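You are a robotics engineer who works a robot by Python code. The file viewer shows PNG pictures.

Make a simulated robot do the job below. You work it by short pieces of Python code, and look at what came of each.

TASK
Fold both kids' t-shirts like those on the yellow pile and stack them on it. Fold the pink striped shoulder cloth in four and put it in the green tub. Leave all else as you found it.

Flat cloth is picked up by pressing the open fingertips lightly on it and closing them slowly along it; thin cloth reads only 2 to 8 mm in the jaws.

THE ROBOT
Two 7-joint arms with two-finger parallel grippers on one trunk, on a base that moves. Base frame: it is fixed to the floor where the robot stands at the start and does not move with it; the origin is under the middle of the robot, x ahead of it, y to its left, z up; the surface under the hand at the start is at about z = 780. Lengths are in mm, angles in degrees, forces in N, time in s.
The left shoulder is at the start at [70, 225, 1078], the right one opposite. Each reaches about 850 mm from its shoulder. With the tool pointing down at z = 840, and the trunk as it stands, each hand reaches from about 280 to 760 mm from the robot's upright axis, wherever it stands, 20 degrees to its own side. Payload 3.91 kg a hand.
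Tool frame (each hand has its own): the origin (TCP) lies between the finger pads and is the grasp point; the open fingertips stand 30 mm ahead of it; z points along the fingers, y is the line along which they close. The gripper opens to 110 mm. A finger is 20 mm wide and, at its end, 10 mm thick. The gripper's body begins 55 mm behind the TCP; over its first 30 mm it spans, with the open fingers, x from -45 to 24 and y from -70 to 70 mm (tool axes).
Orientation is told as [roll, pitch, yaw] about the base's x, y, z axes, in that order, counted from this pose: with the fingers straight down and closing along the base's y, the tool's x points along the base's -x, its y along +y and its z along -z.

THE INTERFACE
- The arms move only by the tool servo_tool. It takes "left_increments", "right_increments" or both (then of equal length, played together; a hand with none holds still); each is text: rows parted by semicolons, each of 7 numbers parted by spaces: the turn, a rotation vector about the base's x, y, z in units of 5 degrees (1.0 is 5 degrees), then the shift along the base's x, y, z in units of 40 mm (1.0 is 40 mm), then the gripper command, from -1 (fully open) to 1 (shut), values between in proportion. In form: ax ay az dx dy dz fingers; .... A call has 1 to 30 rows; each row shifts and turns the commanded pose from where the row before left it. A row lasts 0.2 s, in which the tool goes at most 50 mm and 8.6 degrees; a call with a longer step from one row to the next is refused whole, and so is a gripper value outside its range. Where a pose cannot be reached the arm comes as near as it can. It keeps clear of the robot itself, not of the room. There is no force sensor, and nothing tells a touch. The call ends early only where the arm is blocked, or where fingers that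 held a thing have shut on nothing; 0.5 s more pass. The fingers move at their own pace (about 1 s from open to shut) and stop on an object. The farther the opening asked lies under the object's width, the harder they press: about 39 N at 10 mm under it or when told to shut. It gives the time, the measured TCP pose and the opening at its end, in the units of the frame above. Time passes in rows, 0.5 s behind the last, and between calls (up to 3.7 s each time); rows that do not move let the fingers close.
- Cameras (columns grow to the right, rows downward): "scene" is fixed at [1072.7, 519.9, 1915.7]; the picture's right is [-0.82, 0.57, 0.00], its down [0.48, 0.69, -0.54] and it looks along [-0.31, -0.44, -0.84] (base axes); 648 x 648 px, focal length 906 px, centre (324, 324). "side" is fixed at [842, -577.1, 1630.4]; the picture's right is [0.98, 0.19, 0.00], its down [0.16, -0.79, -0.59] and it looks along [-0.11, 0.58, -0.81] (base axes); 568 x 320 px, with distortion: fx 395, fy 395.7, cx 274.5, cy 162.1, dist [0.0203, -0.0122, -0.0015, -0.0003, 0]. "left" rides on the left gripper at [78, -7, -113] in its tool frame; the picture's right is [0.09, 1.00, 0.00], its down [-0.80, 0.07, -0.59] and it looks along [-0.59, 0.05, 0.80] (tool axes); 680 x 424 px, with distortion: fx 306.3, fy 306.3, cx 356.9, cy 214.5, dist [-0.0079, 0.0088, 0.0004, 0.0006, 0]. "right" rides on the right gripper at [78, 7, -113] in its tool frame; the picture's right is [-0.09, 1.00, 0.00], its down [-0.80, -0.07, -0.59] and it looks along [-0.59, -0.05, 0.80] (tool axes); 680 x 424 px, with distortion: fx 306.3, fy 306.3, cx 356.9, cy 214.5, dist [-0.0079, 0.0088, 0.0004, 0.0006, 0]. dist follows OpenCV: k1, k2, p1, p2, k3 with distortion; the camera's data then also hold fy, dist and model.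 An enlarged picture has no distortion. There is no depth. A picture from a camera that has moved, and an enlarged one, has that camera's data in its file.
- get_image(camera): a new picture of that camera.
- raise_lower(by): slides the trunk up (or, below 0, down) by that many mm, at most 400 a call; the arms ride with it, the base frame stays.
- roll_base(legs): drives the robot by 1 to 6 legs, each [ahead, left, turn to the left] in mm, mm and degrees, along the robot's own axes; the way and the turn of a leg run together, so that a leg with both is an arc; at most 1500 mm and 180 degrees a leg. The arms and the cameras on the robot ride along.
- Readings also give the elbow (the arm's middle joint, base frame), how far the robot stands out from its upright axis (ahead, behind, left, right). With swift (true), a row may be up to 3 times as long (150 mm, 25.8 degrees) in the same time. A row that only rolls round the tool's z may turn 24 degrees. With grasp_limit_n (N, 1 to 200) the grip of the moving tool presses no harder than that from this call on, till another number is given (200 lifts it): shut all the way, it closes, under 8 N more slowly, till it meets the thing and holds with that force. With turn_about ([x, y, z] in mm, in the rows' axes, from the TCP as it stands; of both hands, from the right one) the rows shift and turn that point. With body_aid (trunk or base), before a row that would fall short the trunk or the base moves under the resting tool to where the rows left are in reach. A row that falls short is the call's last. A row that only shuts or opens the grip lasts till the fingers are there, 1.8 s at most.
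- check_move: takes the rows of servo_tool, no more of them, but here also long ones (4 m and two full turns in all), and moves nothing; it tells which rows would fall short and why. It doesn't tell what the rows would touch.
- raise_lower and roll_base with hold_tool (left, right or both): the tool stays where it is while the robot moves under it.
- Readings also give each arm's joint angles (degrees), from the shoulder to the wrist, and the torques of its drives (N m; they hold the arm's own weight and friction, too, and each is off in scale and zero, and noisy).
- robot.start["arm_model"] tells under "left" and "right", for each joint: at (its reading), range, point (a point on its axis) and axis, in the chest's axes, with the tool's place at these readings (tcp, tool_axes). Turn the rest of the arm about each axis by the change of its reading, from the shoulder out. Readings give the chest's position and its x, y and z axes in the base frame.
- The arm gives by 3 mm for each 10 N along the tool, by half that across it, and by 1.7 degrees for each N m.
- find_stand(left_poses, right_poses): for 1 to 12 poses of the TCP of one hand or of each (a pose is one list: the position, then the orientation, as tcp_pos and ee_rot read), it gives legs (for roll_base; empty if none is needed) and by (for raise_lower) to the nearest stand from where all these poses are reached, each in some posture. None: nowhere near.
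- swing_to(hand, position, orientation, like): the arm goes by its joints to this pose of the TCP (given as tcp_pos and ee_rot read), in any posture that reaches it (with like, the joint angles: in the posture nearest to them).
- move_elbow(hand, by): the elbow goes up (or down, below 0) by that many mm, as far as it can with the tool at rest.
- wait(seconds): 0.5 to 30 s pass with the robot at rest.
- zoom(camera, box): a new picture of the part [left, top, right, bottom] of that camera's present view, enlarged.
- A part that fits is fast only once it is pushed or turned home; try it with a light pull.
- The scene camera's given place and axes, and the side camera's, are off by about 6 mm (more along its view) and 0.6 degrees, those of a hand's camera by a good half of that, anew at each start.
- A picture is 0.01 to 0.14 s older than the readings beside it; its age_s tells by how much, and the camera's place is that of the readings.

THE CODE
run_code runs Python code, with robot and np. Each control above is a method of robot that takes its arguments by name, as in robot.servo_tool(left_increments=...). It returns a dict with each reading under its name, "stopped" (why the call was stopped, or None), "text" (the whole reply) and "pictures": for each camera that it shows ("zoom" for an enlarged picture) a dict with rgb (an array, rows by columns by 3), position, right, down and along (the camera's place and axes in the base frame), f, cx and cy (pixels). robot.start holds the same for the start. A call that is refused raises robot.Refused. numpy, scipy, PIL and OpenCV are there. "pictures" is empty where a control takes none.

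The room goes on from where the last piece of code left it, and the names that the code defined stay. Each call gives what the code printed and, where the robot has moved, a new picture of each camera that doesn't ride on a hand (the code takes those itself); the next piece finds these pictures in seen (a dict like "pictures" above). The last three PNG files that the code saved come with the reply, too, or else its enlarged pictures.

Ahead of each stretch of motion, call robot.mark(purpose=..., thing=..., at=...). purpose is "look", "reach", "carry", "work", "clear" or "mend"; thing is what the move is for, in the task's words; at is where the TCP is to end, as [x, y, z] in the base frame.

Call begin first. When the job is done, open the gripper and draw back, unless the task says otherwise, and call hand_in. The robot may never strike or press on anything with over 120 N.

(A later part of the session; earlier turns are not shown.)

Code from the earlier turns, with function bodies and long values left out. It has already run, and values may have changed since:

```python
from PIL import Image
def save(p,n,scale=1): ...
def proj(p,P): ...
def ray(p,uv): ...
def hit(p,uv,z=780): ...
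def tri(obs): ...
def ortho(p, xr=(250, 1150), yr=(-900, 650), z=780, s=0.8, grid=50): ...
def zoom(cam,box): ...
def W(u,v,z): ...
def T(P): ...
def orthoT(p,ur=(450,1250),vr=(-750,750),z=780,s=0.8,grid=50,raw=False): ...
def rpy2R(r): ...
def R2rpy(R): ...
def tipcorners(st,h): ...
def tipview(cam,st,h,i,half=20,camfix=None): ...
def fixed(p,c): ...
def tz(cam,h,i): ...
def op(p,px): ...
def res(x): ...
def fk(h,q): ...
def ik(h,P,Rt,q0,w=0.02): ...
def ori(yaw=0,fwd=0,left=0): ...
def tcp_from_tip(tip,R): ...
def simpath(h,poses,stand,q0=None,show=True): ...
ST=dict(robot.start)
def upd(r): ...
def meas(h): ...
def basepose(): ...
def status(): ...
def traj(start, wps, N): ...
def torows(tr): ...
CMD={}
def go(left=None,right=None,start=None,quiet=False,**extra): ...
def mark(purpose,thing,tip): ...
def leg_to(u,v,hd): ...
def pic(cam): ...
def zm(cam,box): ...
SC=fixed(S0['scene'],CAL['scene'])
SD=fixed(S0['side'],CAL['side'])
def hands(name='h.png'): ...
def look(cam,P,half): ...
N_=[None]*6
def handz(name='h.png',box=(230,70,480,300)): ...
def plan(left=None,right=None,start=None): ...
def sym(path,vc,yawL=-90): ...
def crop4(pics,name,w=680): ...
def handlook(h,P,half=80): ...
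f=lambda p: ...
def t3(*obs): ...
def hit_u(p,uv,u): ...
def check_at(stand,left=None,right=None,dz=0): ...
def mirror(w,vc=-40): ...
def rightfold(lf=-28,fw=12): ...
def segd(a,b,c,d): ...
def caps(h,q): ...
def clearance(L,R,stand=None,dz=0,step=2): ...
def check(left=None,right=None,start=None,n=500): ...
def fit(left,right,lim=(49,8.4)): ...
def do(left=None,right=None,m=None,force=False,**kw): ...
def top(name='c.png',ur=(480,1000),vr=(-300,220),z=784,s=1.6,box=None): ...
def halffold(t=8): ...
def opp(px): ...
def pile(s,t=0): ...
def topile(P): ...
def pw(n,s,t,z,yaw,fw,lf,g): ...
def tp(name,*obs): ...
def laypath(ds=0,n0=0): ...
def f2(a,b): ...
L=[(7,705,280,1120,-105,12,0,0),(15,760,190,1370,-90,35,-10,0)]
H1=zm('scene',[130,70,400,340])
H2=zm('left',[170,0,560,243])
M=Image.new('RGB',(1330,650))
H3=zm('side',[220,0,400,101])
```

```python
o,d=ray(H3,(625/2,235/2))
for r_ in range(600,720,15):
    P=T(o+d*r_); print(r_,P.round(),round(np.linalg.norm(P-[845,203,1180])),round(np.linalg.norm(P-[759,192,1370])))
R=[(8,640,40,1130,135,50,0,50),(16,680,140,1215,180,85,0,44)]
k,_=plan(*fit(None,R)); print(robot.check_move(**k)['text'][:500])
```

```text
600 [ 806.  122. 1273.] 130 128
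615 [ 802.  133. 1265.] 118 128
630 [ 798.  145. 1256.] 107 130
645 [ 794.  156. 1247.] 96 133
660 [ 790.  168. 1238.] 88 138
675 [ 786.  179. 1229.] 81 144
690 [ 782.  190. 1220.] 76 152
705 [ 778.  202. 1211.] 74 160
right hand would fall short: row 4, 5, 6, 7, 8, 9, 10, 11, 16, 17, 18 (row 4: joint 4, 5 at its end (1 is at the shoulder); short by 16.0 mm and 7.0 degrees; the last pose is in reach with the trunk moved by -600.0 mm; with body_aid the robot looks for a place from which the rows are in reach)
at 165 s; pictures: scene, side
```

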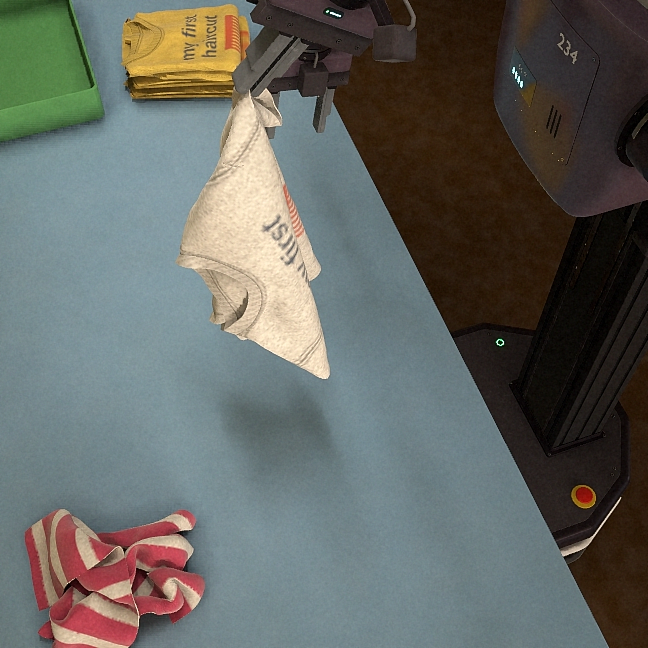

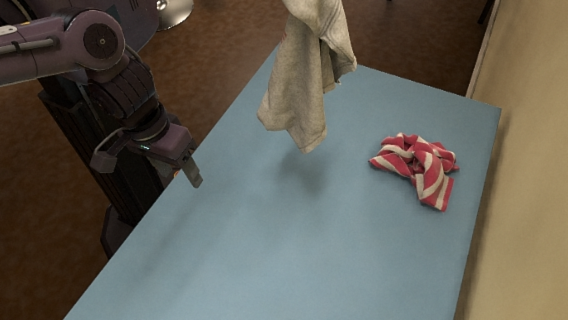

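```python
def az(n,u,v,z,azi,tilt,roll,g): return (n,u,v,z,roll+azi,tilt*np.cos(np.radians(azi)),tilt*np.sin(np.radians(azi)),g)
L=[(12,800,185,1345,-55,35,-5,0),(20,*N_,0)]
R=[(9,705,-20,1110,150,33,35,50),az(20,745,80,1195,55,85,180,44)]
clearance(L,R)
if do(L,R,m=('reach','grey t-shirt: left shoulder',(820,185,1205))):
    robot.wait(seconds=1.5)
    H1=zm('scene',[90,60,390,360]); H2=pic('right'); H3=zm('side',[220,0,430,118])
    M=Image.new('RGB',(1330,750)); M.paste(Image.fromarray(H1['rgb'].astype(np.uint8)),(0,0)); M.paste(Image.fromarray(H2['rgb'].astype(np.uint8)),(650,0)); M.paste(Image.fromarray(H3['rgb'].astype(np.uint8)),(650,428)); M.save('a.png')
```

```text
arm clearance [230, 242, 261, 255, 237, 224, 213, 206, 192, 170, 157]
left [800.0, 186.6, 1345.0, -55.2, 35.0, -5.1] gap 2.2 q [153.0, 23.0, -110.0, 94.0, -75.0, 26.0, 108.0]
right [745.0, 80.6, 1195.5, 235.0, 49.0, 69.7] gap 44.6 q [110.0, 78.0, -123.0, 137.0, 8.0, -3.0, -97.0]
base [269.3 123.7   0. ] chest z 1266.3 t 170.0 stopped None
at 172 s; pictures: scene, side, a.png
```

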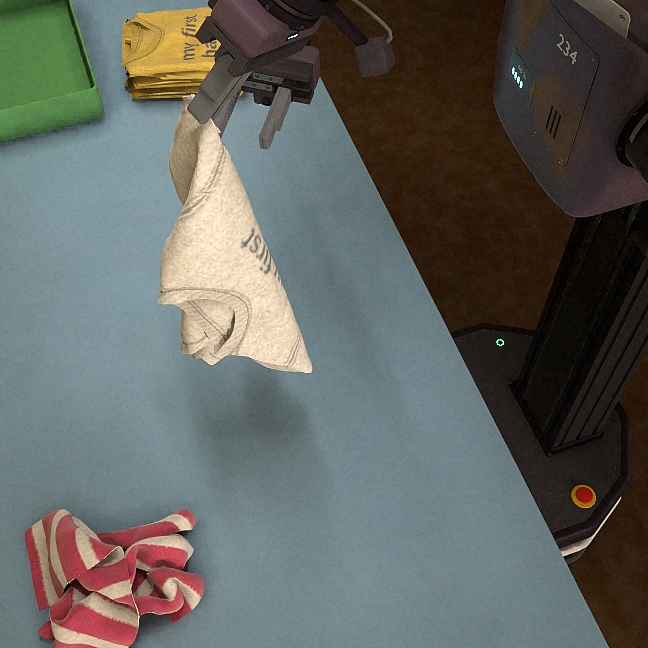

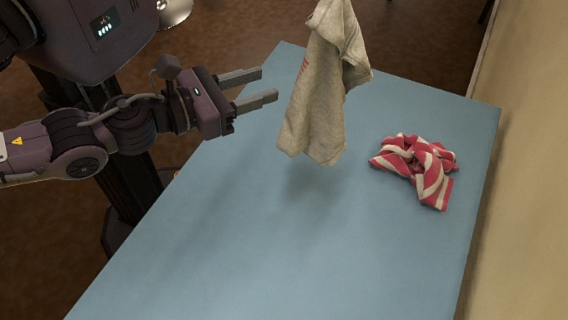

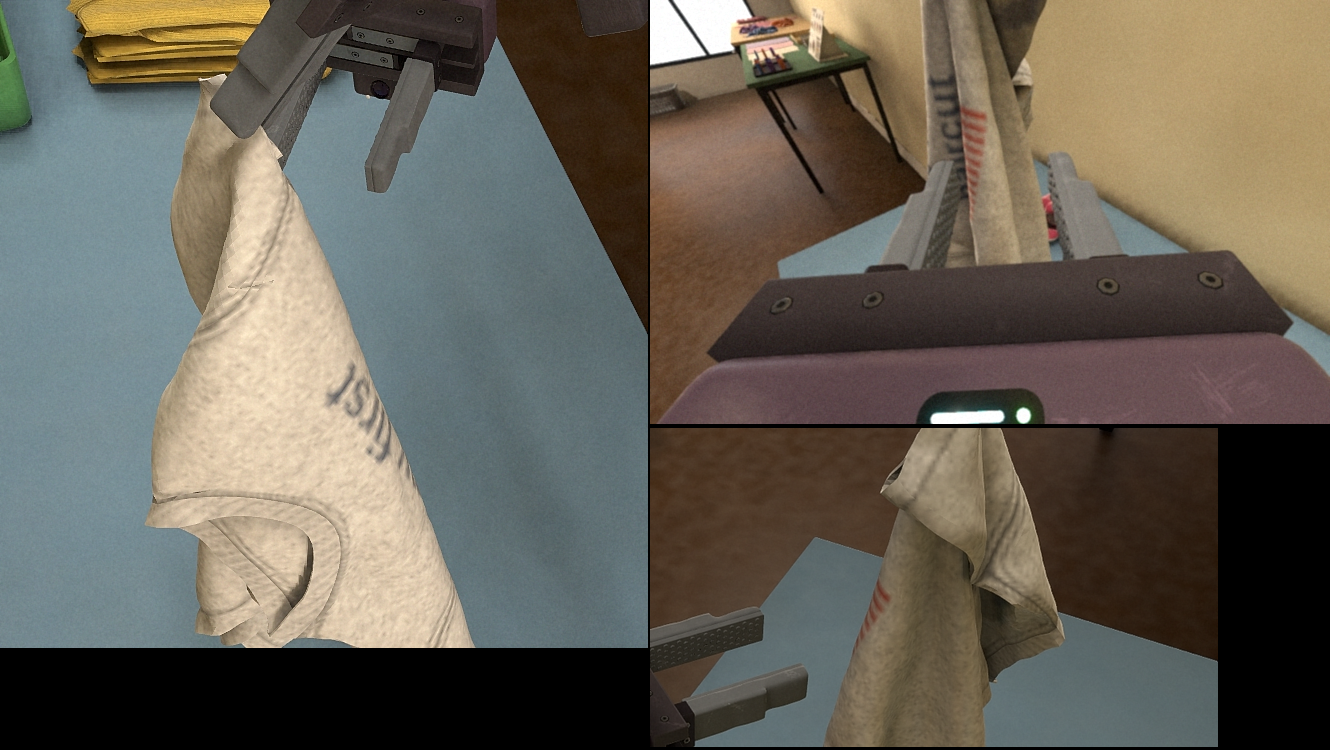

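```python
H2=zm('right',[240,0,480,150]); H3=zm('side',[295,0,395,100]); H1=zm('scene',[140,110,260,230])
M=Image.new('RGB',(1330,750)); M.paste(Image.fromarray(H1['rgb'].astype(np.uint8)),(0,0)); M.paste(Image.fromarray(H2['rgb'].astype(np.uint8)),(650,0)); M.paste(Image.fromarray(H3['rgb'].astype(np.uint8)),(650,428)); M.save('a.png')
```

```text
at 172 s; pictures: a.png
```

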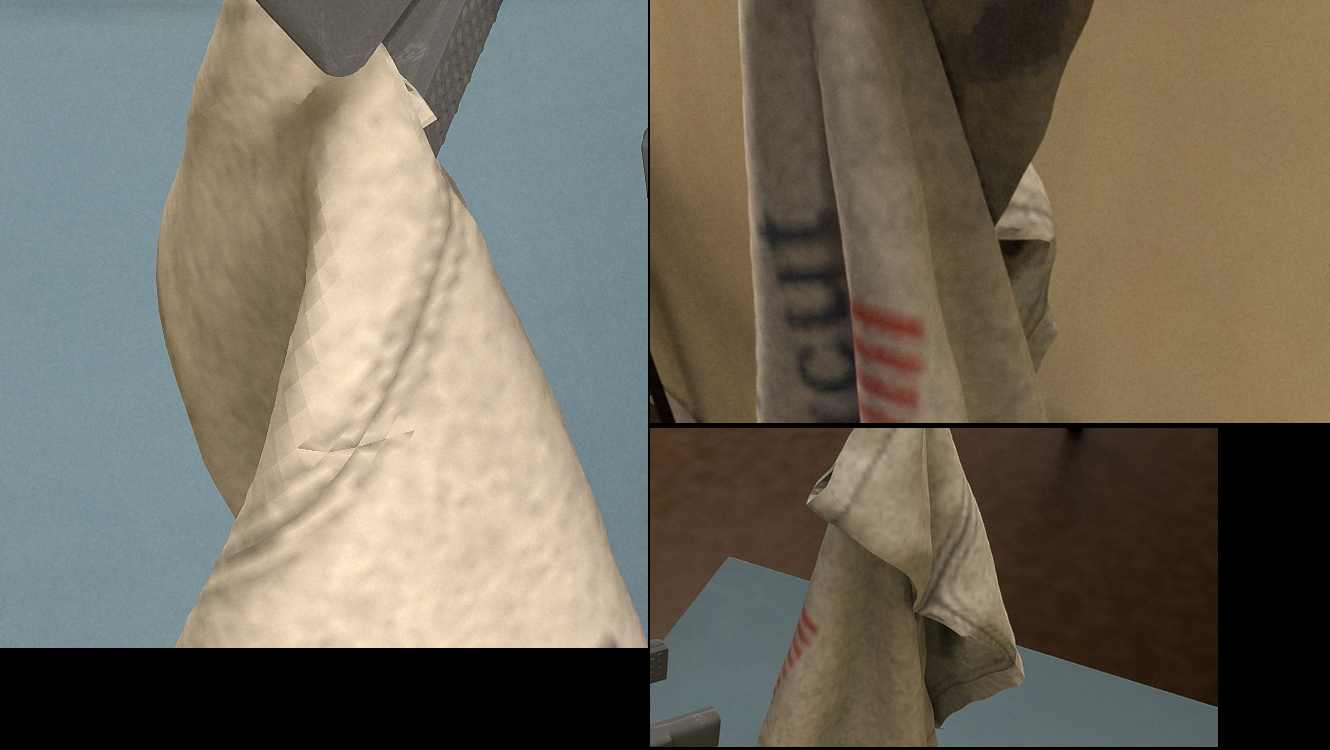

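```python
t3((H2,(400,238)),(H3,(315,207))); t3((H2,(347,228)),(H3,(265,183))); t3((H2,(404,333)),(H3,(368,240))); t3((H2,(395,145)),(H3,(262,150)))
for r_ in (670,685,700): 
    o,d=ray(H3,(312,100)); print(T(o+d*r_).round(),proj(H2,o+d*r_).round())
```

```text
[ 850.1  188.5 1188.5] [0.5, 0.5]
[ 824.   179.9 1200.4] [0.9, 0.9]
[ 875.6  224.5 1141.6] [4.9, 4.9]
[ 825.6  162.9 1227.6] [5.5, 5.5]
[ 836.  198. 1244.] [328.  34.]
[ 833.  210. 1235.] [298.  68.]
[ 830.  222. 1226.] [271. 100.]
at 172 s; pictures: none, as the robot has not moved
```

```python
H3=zm('side',[290,0,375,48]); H2=zm('left',[200,60,440,210]); H1=zm('scene',[160,80,240,160])
M=Image.new('RGB',(1330,750)); M.paste(Image.fromarray(H1['rgb'].astype(np.uint8)),(0,0)); M.paste(Image.fromarray(H2['rgb'].astype(np.uint8)),(650,0)); M.paste(Image.fromarray(H3['rgb'].astype(np.uint8)),(650,428)); M.save('a.png')
```

```text
at 172 s; pictures: a.png
```

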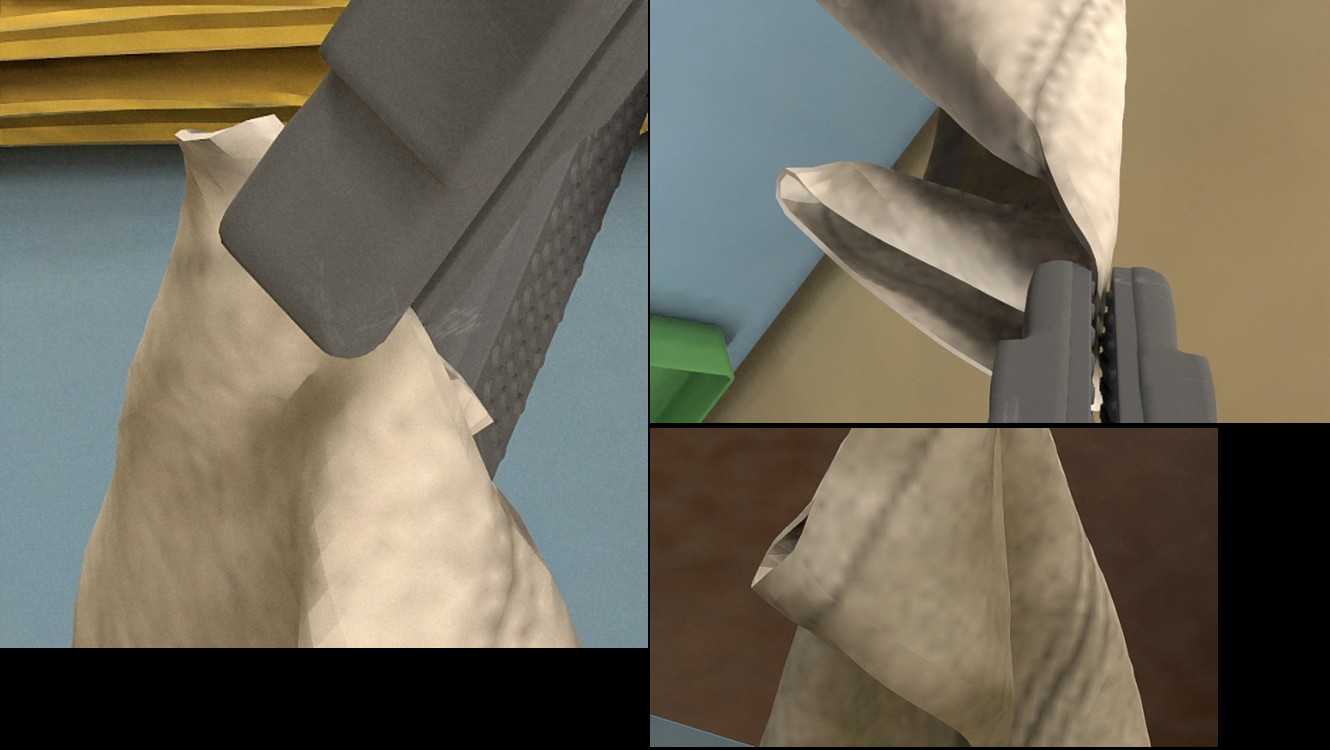

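```python
P1=t3((H2,(130,182)),(H3,(104,155))); print(proj(H1,W(*P1)).round())
t3((H2,(130,182)),(H3,(104,155)),(H1,(490,420)))
def epi(pa,uv,pb,rs):
    o,d=ray(pa,uv)
    for r_ in rs: print(r_,T(o+d*r_).round(),[proj(q,o+d*r_).round().tolist() for q in pb])
epi(H3,(198,2),[H2,H1],(570,585,600,615))
epi(H3,(330,310),[H2,H1],(600,620,640,660))
```

```text
[ 777.4  140.2 1276.4] [1.1, 1.1]
[465. 383.]
[ 776.4  142.2 1275. ] [2.9, 1.0, 2.6]
570 [ 801.  122. 1330.] [[238.0, 433.0], [180.0, -10.0]]
585 [ 797.  134. 1322.] [[241.0, 373.0], [251.0, 102.0]]
600 [ 793.  146. 1314.] [[244.0, 308.0], [321.0, 214.0]]
615 [ 788.  158. 1306.] [[248.0, 239.0], [392.0, 325.0]]
600 [ 837.  125. 1265.] [[283.0, 251.0], [-30.0, 480.0]]
620 [ 832.  141. 1253.] [[288.0, 179.0], [49.0, 629.0]]
640 [ 828.  156. 1241.] [[294.0, 104.0], [127.0, 777.0]]
660 [ 824.  171. 1229.] [[300.0, 24.0], [204.0, 924.0]]
at 172 s; pictures: none, as the robot has not moved
```

```python
R=[az(5,745,105,1262,42,85,180,38),az(8,765,130,1277,36,85,180,38),az(12,803,147,1279,33,85,180,38)]
if do(None,R,m=('reach','grey t-shirt: left cuff',(803,147,1279))):
    H3=zm('side',[270,0,400,73]); H2=zm('right',[200,40,520,240]); H1=zm('left',[150,30,470,230])
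    M=Image.new('RGB',(1360,750)); M.paste(Image.fromarray(H1['rgb'].astype(np.uint8)),(0,0)); M.paste(Image.fromarray(H2['rgb'].astype(np.uint8)),(680,0)); M.paste(Image.fromarray(H3['rgb'].astype(np.uint8)),(650,428)); M.save('a.png')
```

```text
left [799.5, 187.0, 1344.9, -55.2, 35.0, -5.1] gap 2.2 q [153.0, 23.0, -110.0, 95.0, -75.0, 26.0, 108.0]
right [802.4, 148.6, 1279.2, 213.1, 71.0, 46.6] gap 37.6 q [121.0, 48.0, -108.0, 132.0, -16.0, -43.0, -59.0]
base [269.3 123.7   0. ] chest z 1267.4 t 174.4 stopped None
at 174 s; pictures: scene, side, a.png
```

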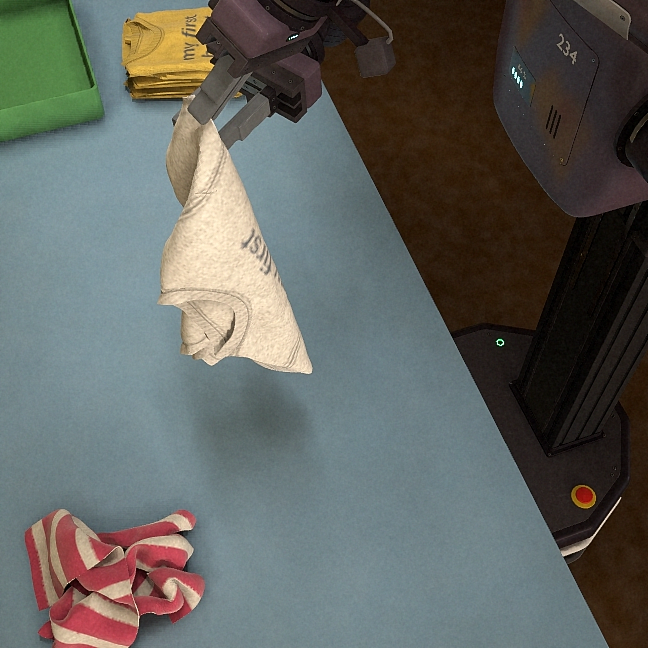

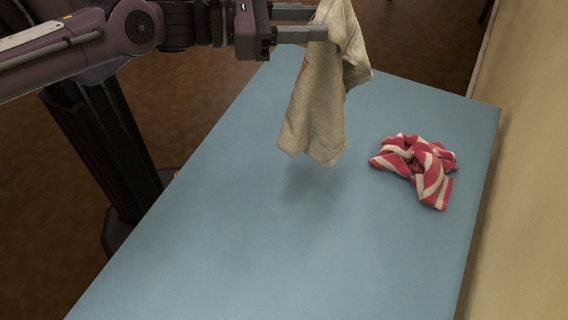

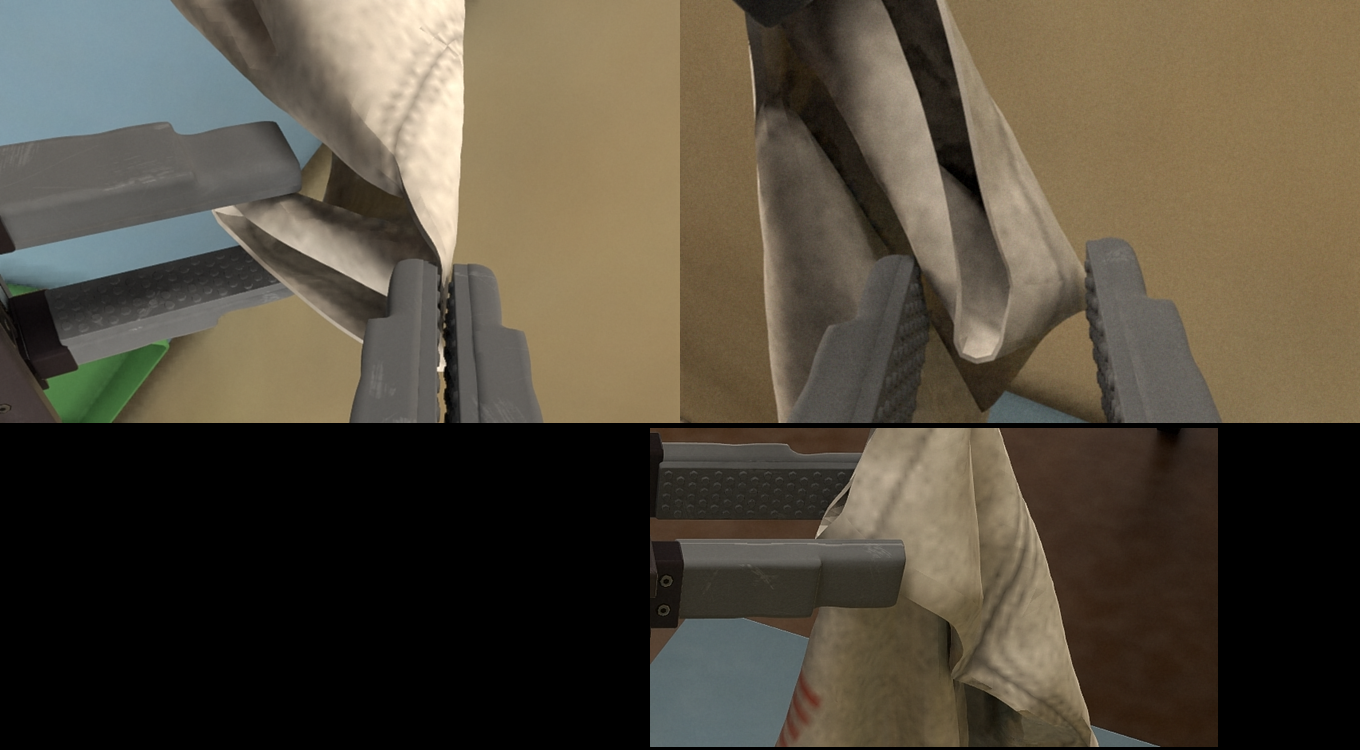

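```python
if do(None,[(4,*N_,0),(6,*N_,0)],quiet=True):
    print(ST['right_finger_gap'])
    if ST['right_finger_gap']>0.8:
        L=[(3,*N_,36),(6,775,205,1385,-62,35,-10,44),(12,730,320,1330,-105,35,-25,44),(22,720,360,1150,-165,35,-45,44)]
        R=[(5,*N_,0),(12,800,100,1330,170,55,35,0),(22,790,60,1420,95,32,18,0)]
        clearance(L,R)
        if do(L,R,m=('work','grey t-shirt: hang it by the cuff tip',(790,60,1420))):
            robot.wait(seconds=1.5)
            H1=look('scene',(790,60,1080),170); H3=look('side',(790,60,1000),110); H2=pic('left')
            M=Image.new('RGB',(1330,750)); M.paste(Image.fromarray(H1['rgb'].astype(np.uint8)),(0,0)); M.paste(Image.fromarray(H2['rgb'].astype(np.uint8)),(650,0)); M.paste(Image.fromarray(H3['rgb'].astype(np.uint8)),(650,428)); M.save('a.png')
```

```text
2.9
arm clearance [41, 41, 52, 88, 102, 144, 195, 222, 260, 297, 330, 340]
left [719.6, 361.2, 1150.0, -165.1, 35.0, -45.2] gap 44.3 q [140.0, 105.0, -122.0, 130.0, -54.0, 21.0, -35.0]
right [789.0, 61.8, 1421.2, 95.0, 31.9, 17.6] gap 2.7 q [155.0, 27.0, -107.0, 84.0, -76.0, 37.0, 62.0]
base [269.3 123.7   0. ] chest z 1267.6 t 189.2 stopped None
at 191 s; pictures: scene, side, a.png
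```

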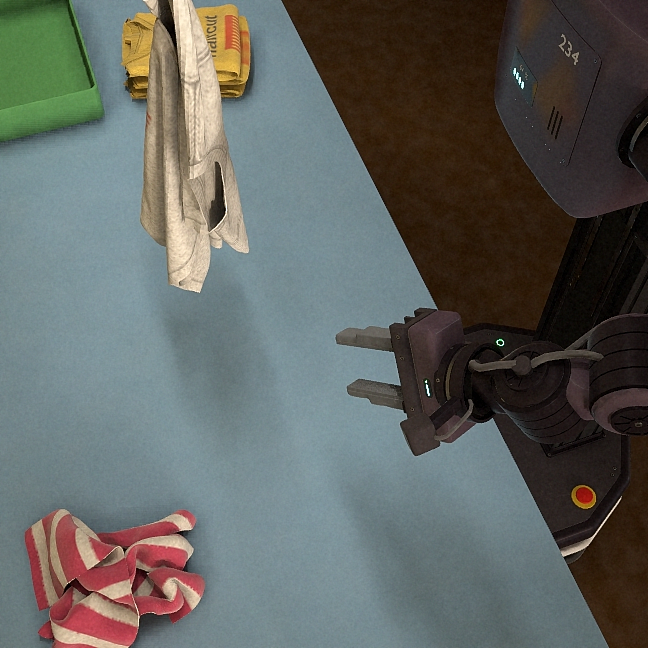

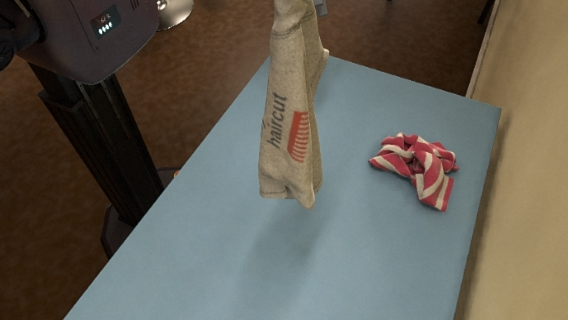

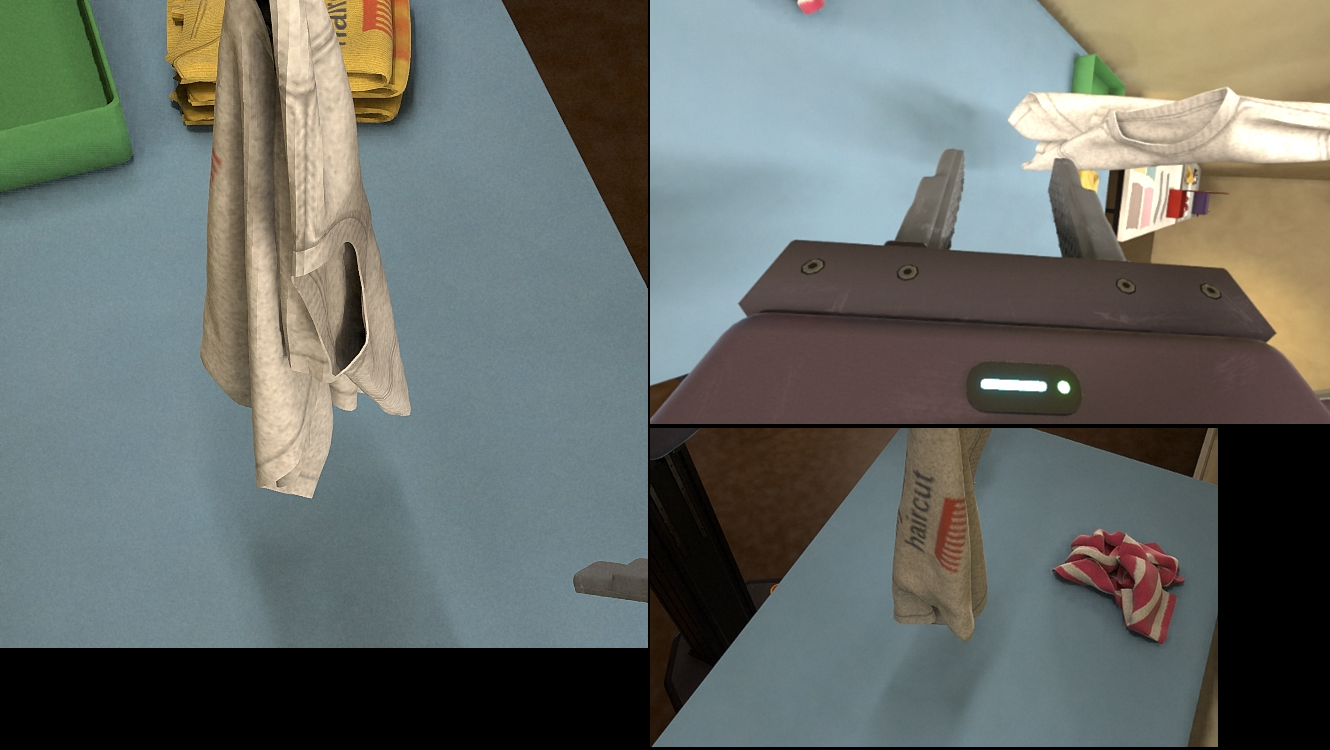

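```python
def trio(A,B,C,name='a.png'):
    M=Image.new('RGB',(1330,750)); M.paste(Image.fromarray(A['rgb'].astype(np.uint8)),(0,0)); M.paste(Image.fromarray(B['rgb'].astype(np.uint8)),(650,0)); M.paste(Image.fromarray(C['rgb'].astype(np.uint8)),(650,428)); M.save(name)
H1=zm('scene',[160,175,280,295]); H2=zm('left',[340,80,510,186]); H3=zm('side',[225,135,365,214]); trio(H1,H2,H3)
```

```text
at 194 s; pictures: a.png
```

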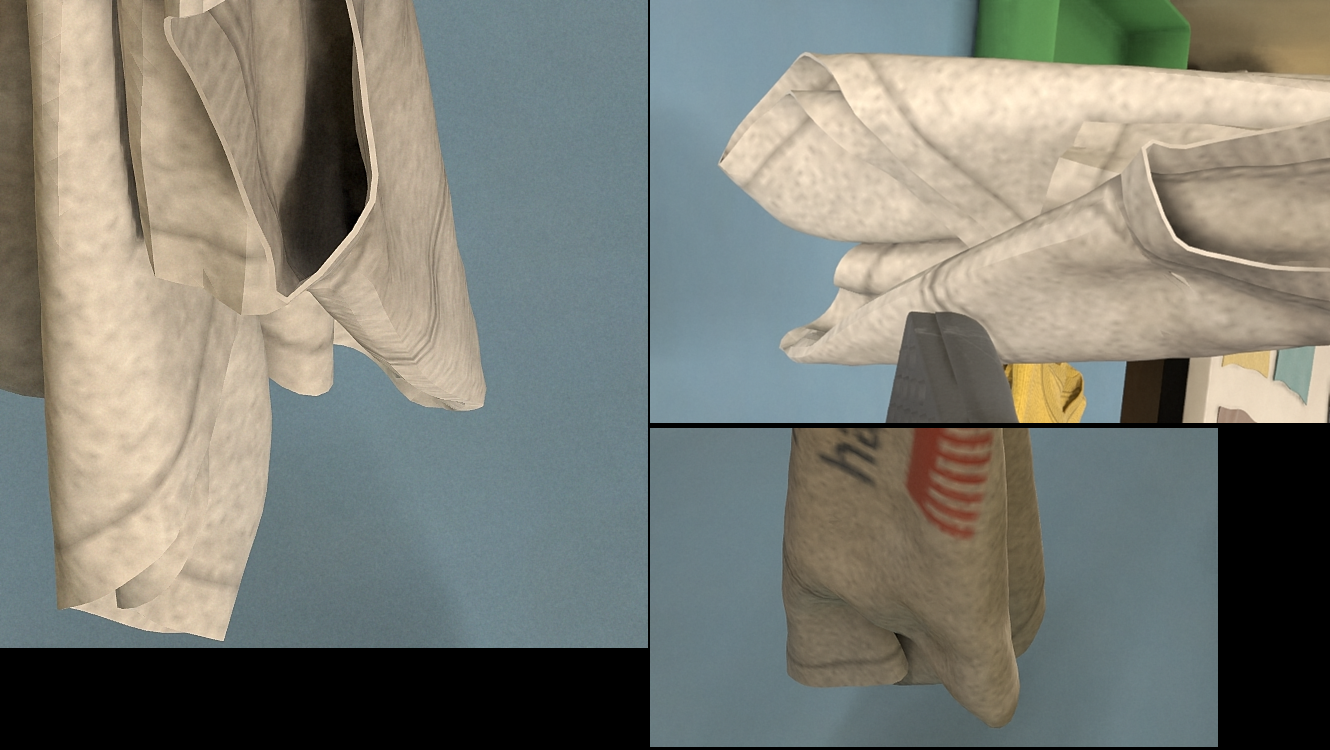

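```python
print('neck');t3((H1,(288,298)),(H2,(497,146)))
print('shoulder');t3((H1,(392,368)),(H2,(275,278)))
print('corner');t3((H1,(478,406)),(H2,(133,347)))
print('cuff loop');t3((H1,(315,393)),(H2,(186,262)))
print('hem corner');t3((H1,(223,639)),(H2,(70,163)))
print('side cuff left'); epi(H3,(139,245),[H1,H2],(800,820,840,860))
print('side cuff right'); epi(H3,(255,245),[H1,H2],(780,800,820,840))
```

```text
neck
[ 797.1  143.8 1129.6] [0.4, 0.4]
shoulder
[ 768.5   98.6 1041.2] [1.3, 1.3]
corner
[742.8  51.7 954.9] [2.5, 2.5]
cuff loop
[780.5  48.8 974.5] [0.6, 0.6]
hem corner
[816.5  83.4 935.6] [0.6, 0.6]
side cuff left
800 [749.  20. 945.] [[413.0, 350.0], [157.0, 344.0]]
820 [744.  29. 928.] [[448.0, 413.0], [113.0, 353.0]]
840 [739.  38. 911.] [[483.0, 474.0], [71.0, 361.0]]
860 [733.  47. 894.] [[517.0, 534.0], [28.0, 370.0]]
side cuff right
780 [805.  37. 962.] [[208.0, 416.0], [181.0, 210.0]]
800 [801.  46. 945.] [[242.0, 483.0], [134.0, 217.0]]
820 [797.  56. 927.] [[275.0, 549.0], [88.0, 223.0]]
840 [793.  65. 910.] [[308.0, 613.0], [43.0, 230.0]]
at 194 s; pictures: none, as the robot has not moved
```

```python
L=[(8,735,210,1020,-115,15,-70,40),(13,746,95,972,-92,2,-84,36),(17,747,34,968,-90,0,-85,36)]
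if do(L,None,m=('reach','grey t-shirt: right sleeve',(747,34,968))):
    H1=zm('scene',[160,175,300,315]); H2=zm('left',[200,40,520,240]); H3=zm('side',[215,135,355,214]); trio(H1,H2,H3)
```

```text
left [746.4, 35.2, 967.9, -90.0, 0.2, -84.8] gap 35.4 q [69.0, 36.0, -110.0, 88.0, 14.0, 36.0, 65.0]
right [788.8, 60.4, 1420.8, 95.0, 31.9, 17.6] gap 2.7 q [155.0, 27.0, -107.0, 84.0, -76.0, 37.0, 62.0]
base [269.3 123.7   0. ] chest z 1266.7 t 199.1 stopped None
at 199 s; pictures: scene, side, a.png
```

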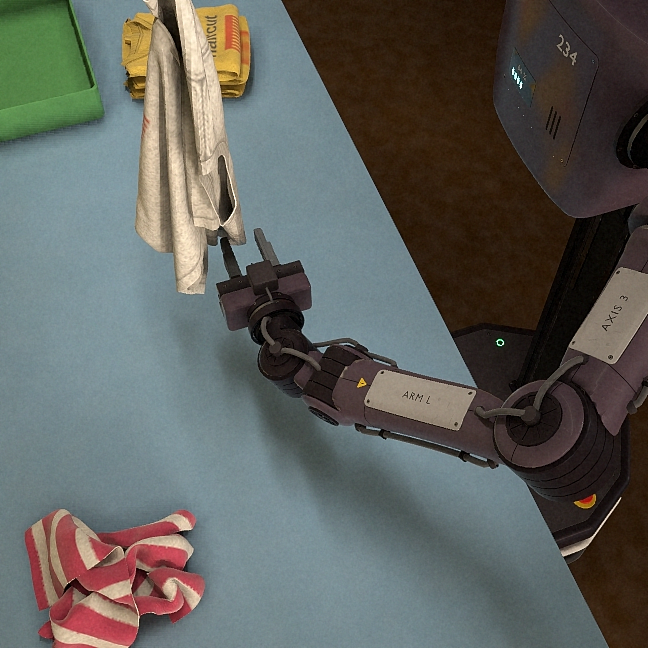

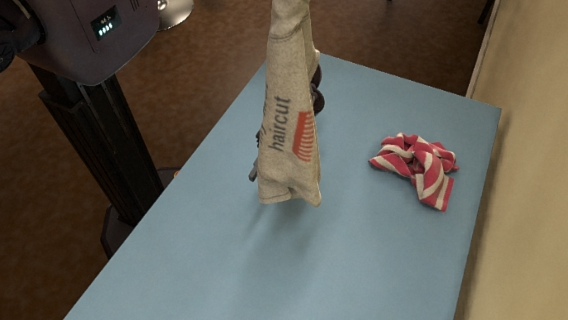

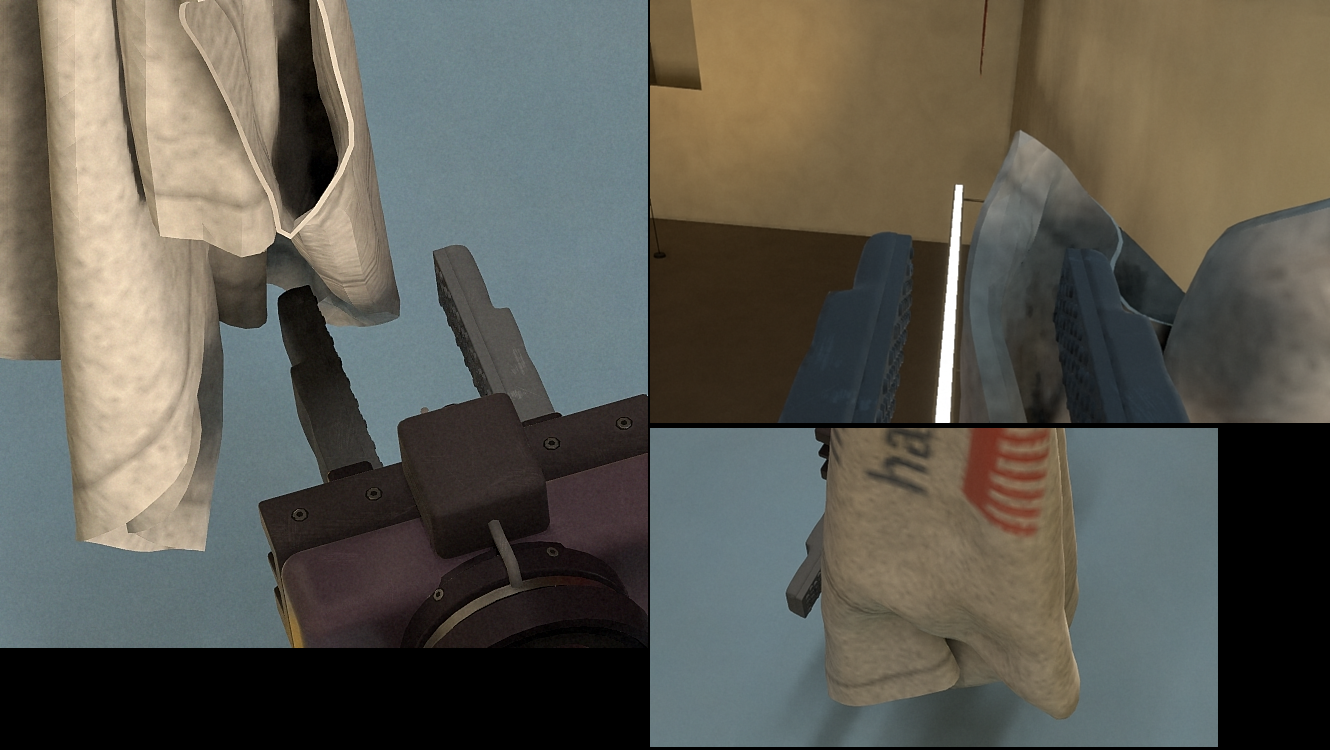

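```python
t3((H2,(370,132)),(H3,(181,275)))
t3((H2,(370,132)),(H1,(360,326)))
epi(H2,(330,250),[H1],(130,145,160,175,190)); epi(H2,(345,400),[H1],(130,145,160,175,190))
```

```text
[754.8   8.4 939.1] [1.5, 1.5]
[750.7  24.  936.7] [1.5, 1.5]
130 [744.  59. 953.] [[407.0, 380.0]]
145 [745.  45. 958.] [[391.0, 333.0]]
160 [745.  31. 963.] [[374.0, 285.0]]
175 [746.  17. 969.] [[357.0, 238.0]]
190 [746.   3. 974.] [[340.0, 192.0]]
130 [749.  73. 979.] [[397.0, 366.0]]
145 [751.  61. 987.] [[379.0, 315.0]]
160 [752.  48. 995.] [[360.0, 265.0]]
175 [ 753.   36. 1004.] [[342.0, 214.0]]
190 [ 754.   24. 1012.] [[323.0, 164.0]]
at 199 s; pictures: none, as the robot has not moved
```

```python
if do([(3,749,12,957,-90,0,-85,32),(6,*N_,0),(8,*N_,0)],None):
    H1=zm('scene',[160,175,300,315]); H2=zm('left',[200,40,520,240]); H3=zm('side',[215,135,355,214]); trio(H1,H2,H3)
```

```text
left [748.6, 13.5, 957.2, -89.7, 0.1, -84.9] gap 2.9 q [67.0, 32.0, -109.0, 85.0, 14.0, 35.0, 65.0]
right [788.8, 60.3, 1420.7, 95.0, 31.9, 17.6] gap 2.7 q [155.0, 27.0, -107.0, 84.0, -76.0, 37.0, 62.0]
base [269.3 123.7   0. ] chest z 1266.7 t 211.2 stopped None
at 211 s; pictures: scene, side, a.png
```

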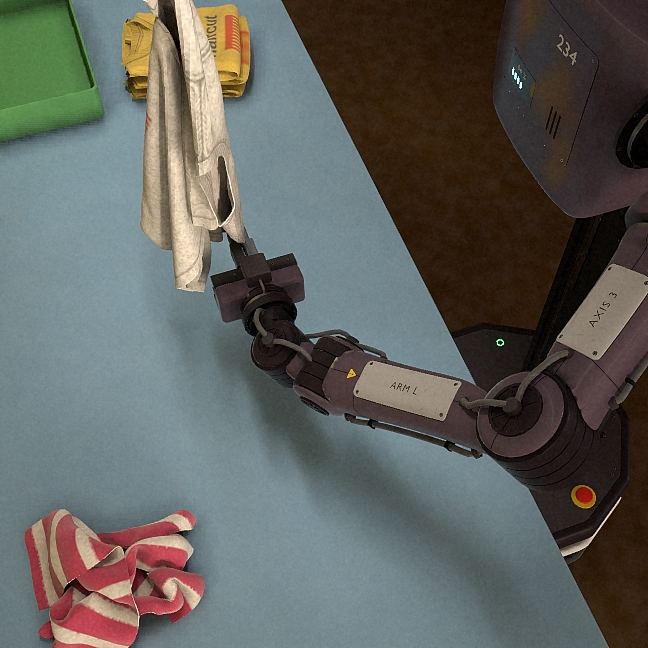

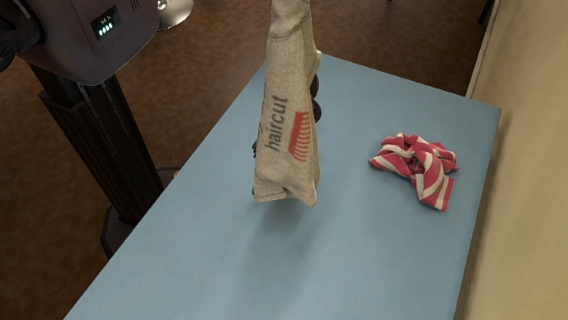

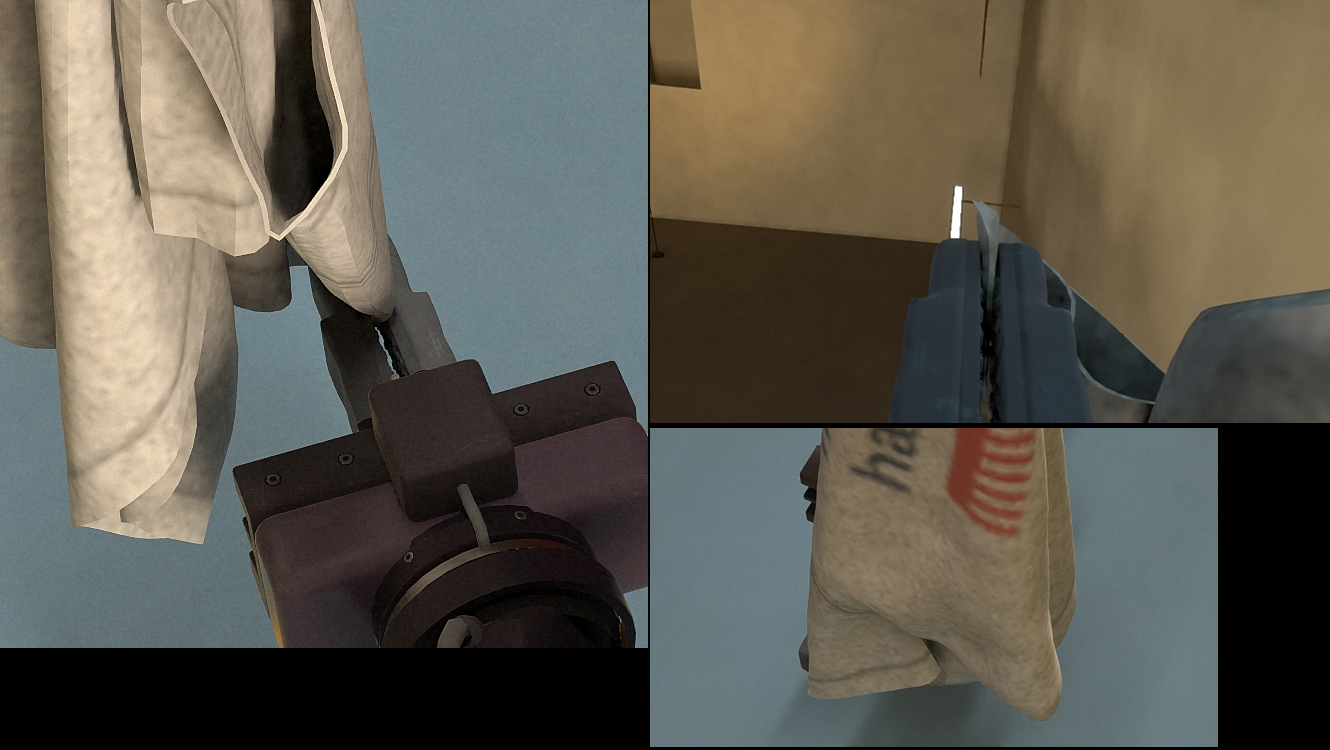

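```python
L=[];R=[]
for n,ang,f in ((5,-78,.2),(10,-52,.45),(15,-26,.72),(21,0,1)):
    mid=np.array([769,37,1189])*(1-f)+np.array([860,124,1245])*f; du=-20*(1-f); r_=231+4*f
    dv,dz=r_*np.cos(np.radians(ang)),r_*np.sin(np.radians(ang))
    L.append((n,mid[0]+du,mid[1]+dv,mid[2]+dz,-90,35*f,-85*(1-f)+5*f,0)); R.append((n,mid[0]-du,mid[1]-dv,mid[2]-dz,90,33,18+4*f,0))
if do(L,R,m=('work','grey t-shirt: spread it',(860,359,1245))):
    upd(robot.roll_base(legs=[leg_to(275,-20,0)])); CMD.clear(); status()
    a,b=hands()
```

```text
left [859.9, 360.2, 1245.2, -89.8, 34.7, 5.2] gap 2.9 q [146.0, 40.0, -122.0, 100.0, -73.0, 10.0, 56.0]
right [858.6, -110.3, 1245.7, 89.9, 33.3, 21.9] gap 2.7 q [141.0, 59.0, -118.0, 100.0, -61.0, 21.0, 49.0]
base [269.3 123.7   0. ] chest z 1266.7 t 216.0 stopped None
left [865.9, 215.5, 1245.3, -90.0, 35.1, 5.2] gap 2.9 q [146.0, 40.0, -122.0, 101.0, -73.0, 9.0, 56.0]
right [864.7, -254.7, 1245.0, 89.9, 33.0, 21.9] gap 2.7 q [141.0, 59.0, -118.0, 100.0, -61.0, 21.0, 49.0]
base [273.6 -17.5   0.1] chest z 1266.7 t 218.0 stopped None
at 218 s; pictures: scene, side, h.png
```

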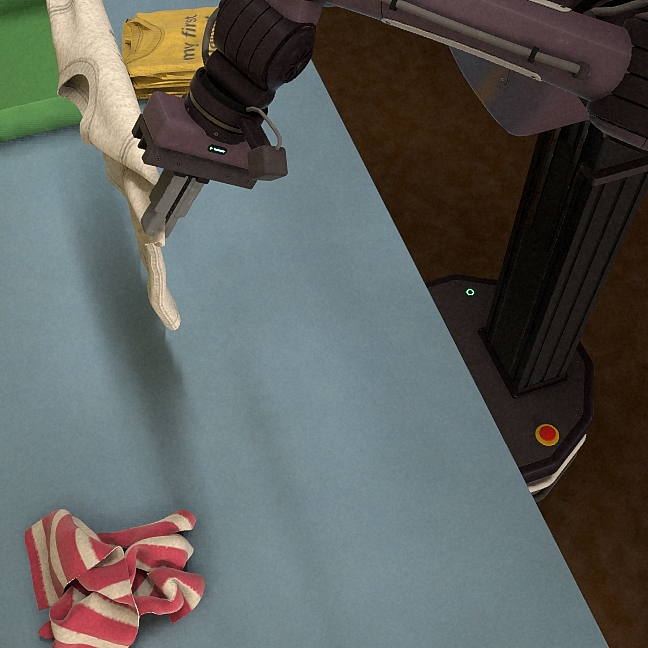

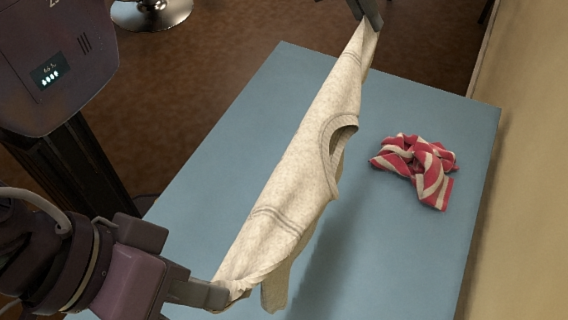

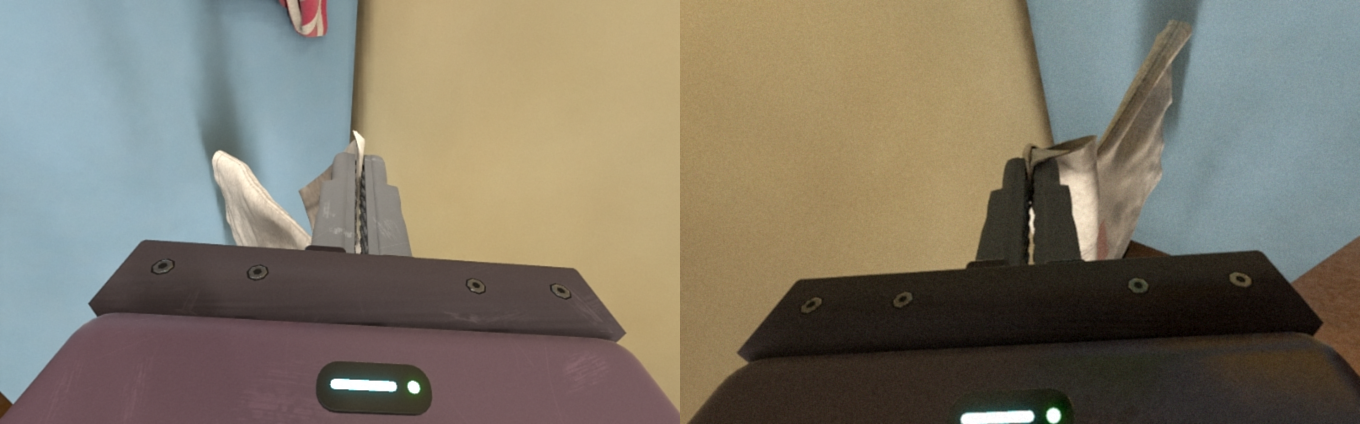

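```python
t3((SC,(177,329)),(a,(218,152))); t3((b,(1190-680,24)),(SD,(270,311)))
t3((b,(1165-680,172)),(SC,(177,329)))
```

```text
[862.3 118.9 924.8] [2.2, 2.2]
[ 865.3 -161.6  918.5] [3.4, 3.4]
[856.  112.1 911.3] [4.2, 4.2]
at 218 s; pictures: none, as the robot has not moved
```

```python
pa=[(5,1005,1165,45,0),(8,1000,1112,45,0),(11,935,1088,42,0),(15,840,1000,38,-5),(19,745,900,30,-10),(23,668,818,22,-15),(26,632,793,18,-15)]
L=[(n,u,215,z,-90,f,l,0) for n,u,z,f,l in pa]; R=[(n,u,-255,z,90,f,20,0) for n,u,z,f,l in pa]
if do(L,R,m=('work','grey t-shirt: lay it print down',(632,215,793))):
    a,b=hands(); top(ur=(480,1020),vr=(-320,280),s=1.5)
```

```text
left [631.5, 217.5, 792.7, -89.9, 18.2, -14.8] gap 2.9 q [78.0, 76.0, -127.0, 122.0, -22.0, -23.0, 26.0]
right [631.5, -252.0, 793.4, 89.7, 18.2, 19.9] gap 2.9 q [73.0, 80.0, -122.0, 121.0, -19.0, -16.0, 22.0]
base [273.6 -17.5   0.1] chest z 1267.0 t 224.8 stopped None
at 225 s; pictures: scene, side, h.png, c.png
```

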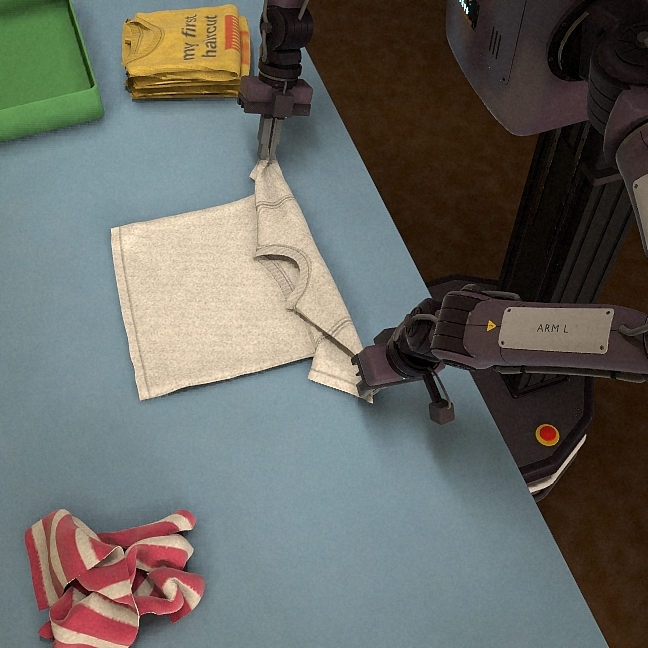

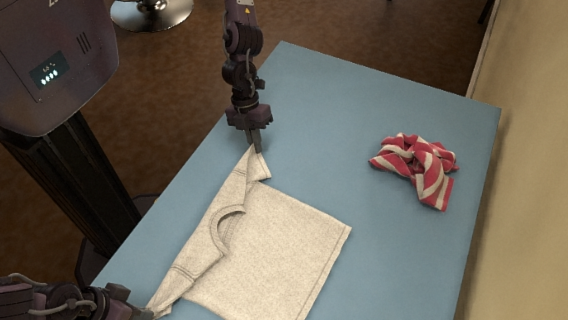

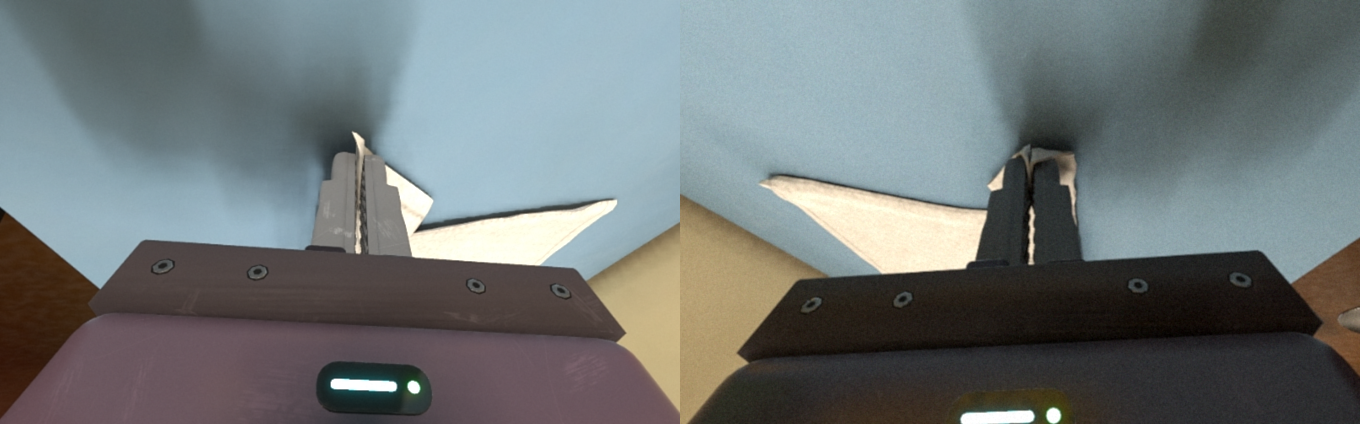

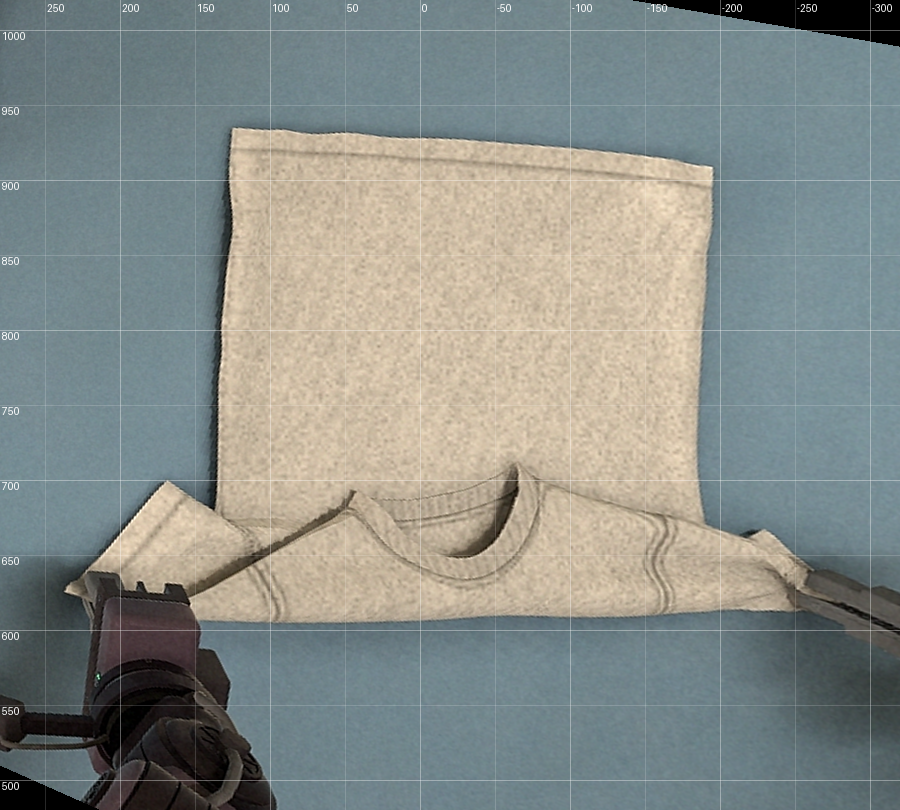

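```python
L=[(2,622,215,795,-90,14,-12,26),(5,612,215,835,-90,8,-8,34),(12,655,75,850,-105,0,-3,36)]
R=[(2,622,-255,795,90,14,16,26),(5,612,-255,835,90,8,10,34),(12,678,-115,850,105,0,3,36)]
if do(L,R,m=('reach','grey t-shirt: shoulders',(660,70,786))):
    a,b=handz(box=(130,0,590,287)); H3=zm('side',[160,170,300,290]); save(H3,'b.png',1.5)
```

```text
left [654.6, 77.6, 850.3, -104.7, 0.1, -3.3] gap 34.6 q [86.0, 33.0, -110.0, 112.0, -67.0, -10.0, 62.0]
right [677.9, -111.4, 850.2, 104.9, 0.0, 3.0] gap 36.6 q [86.0, 33.0, -109.0, 107.0, -67.0, -9.0, 58.0]
base [273.6 -17.5   0.1] chest z 1267.0 t 228.5 stopped None
at 229 s; pictures: scene, side, h.png, b.png
```

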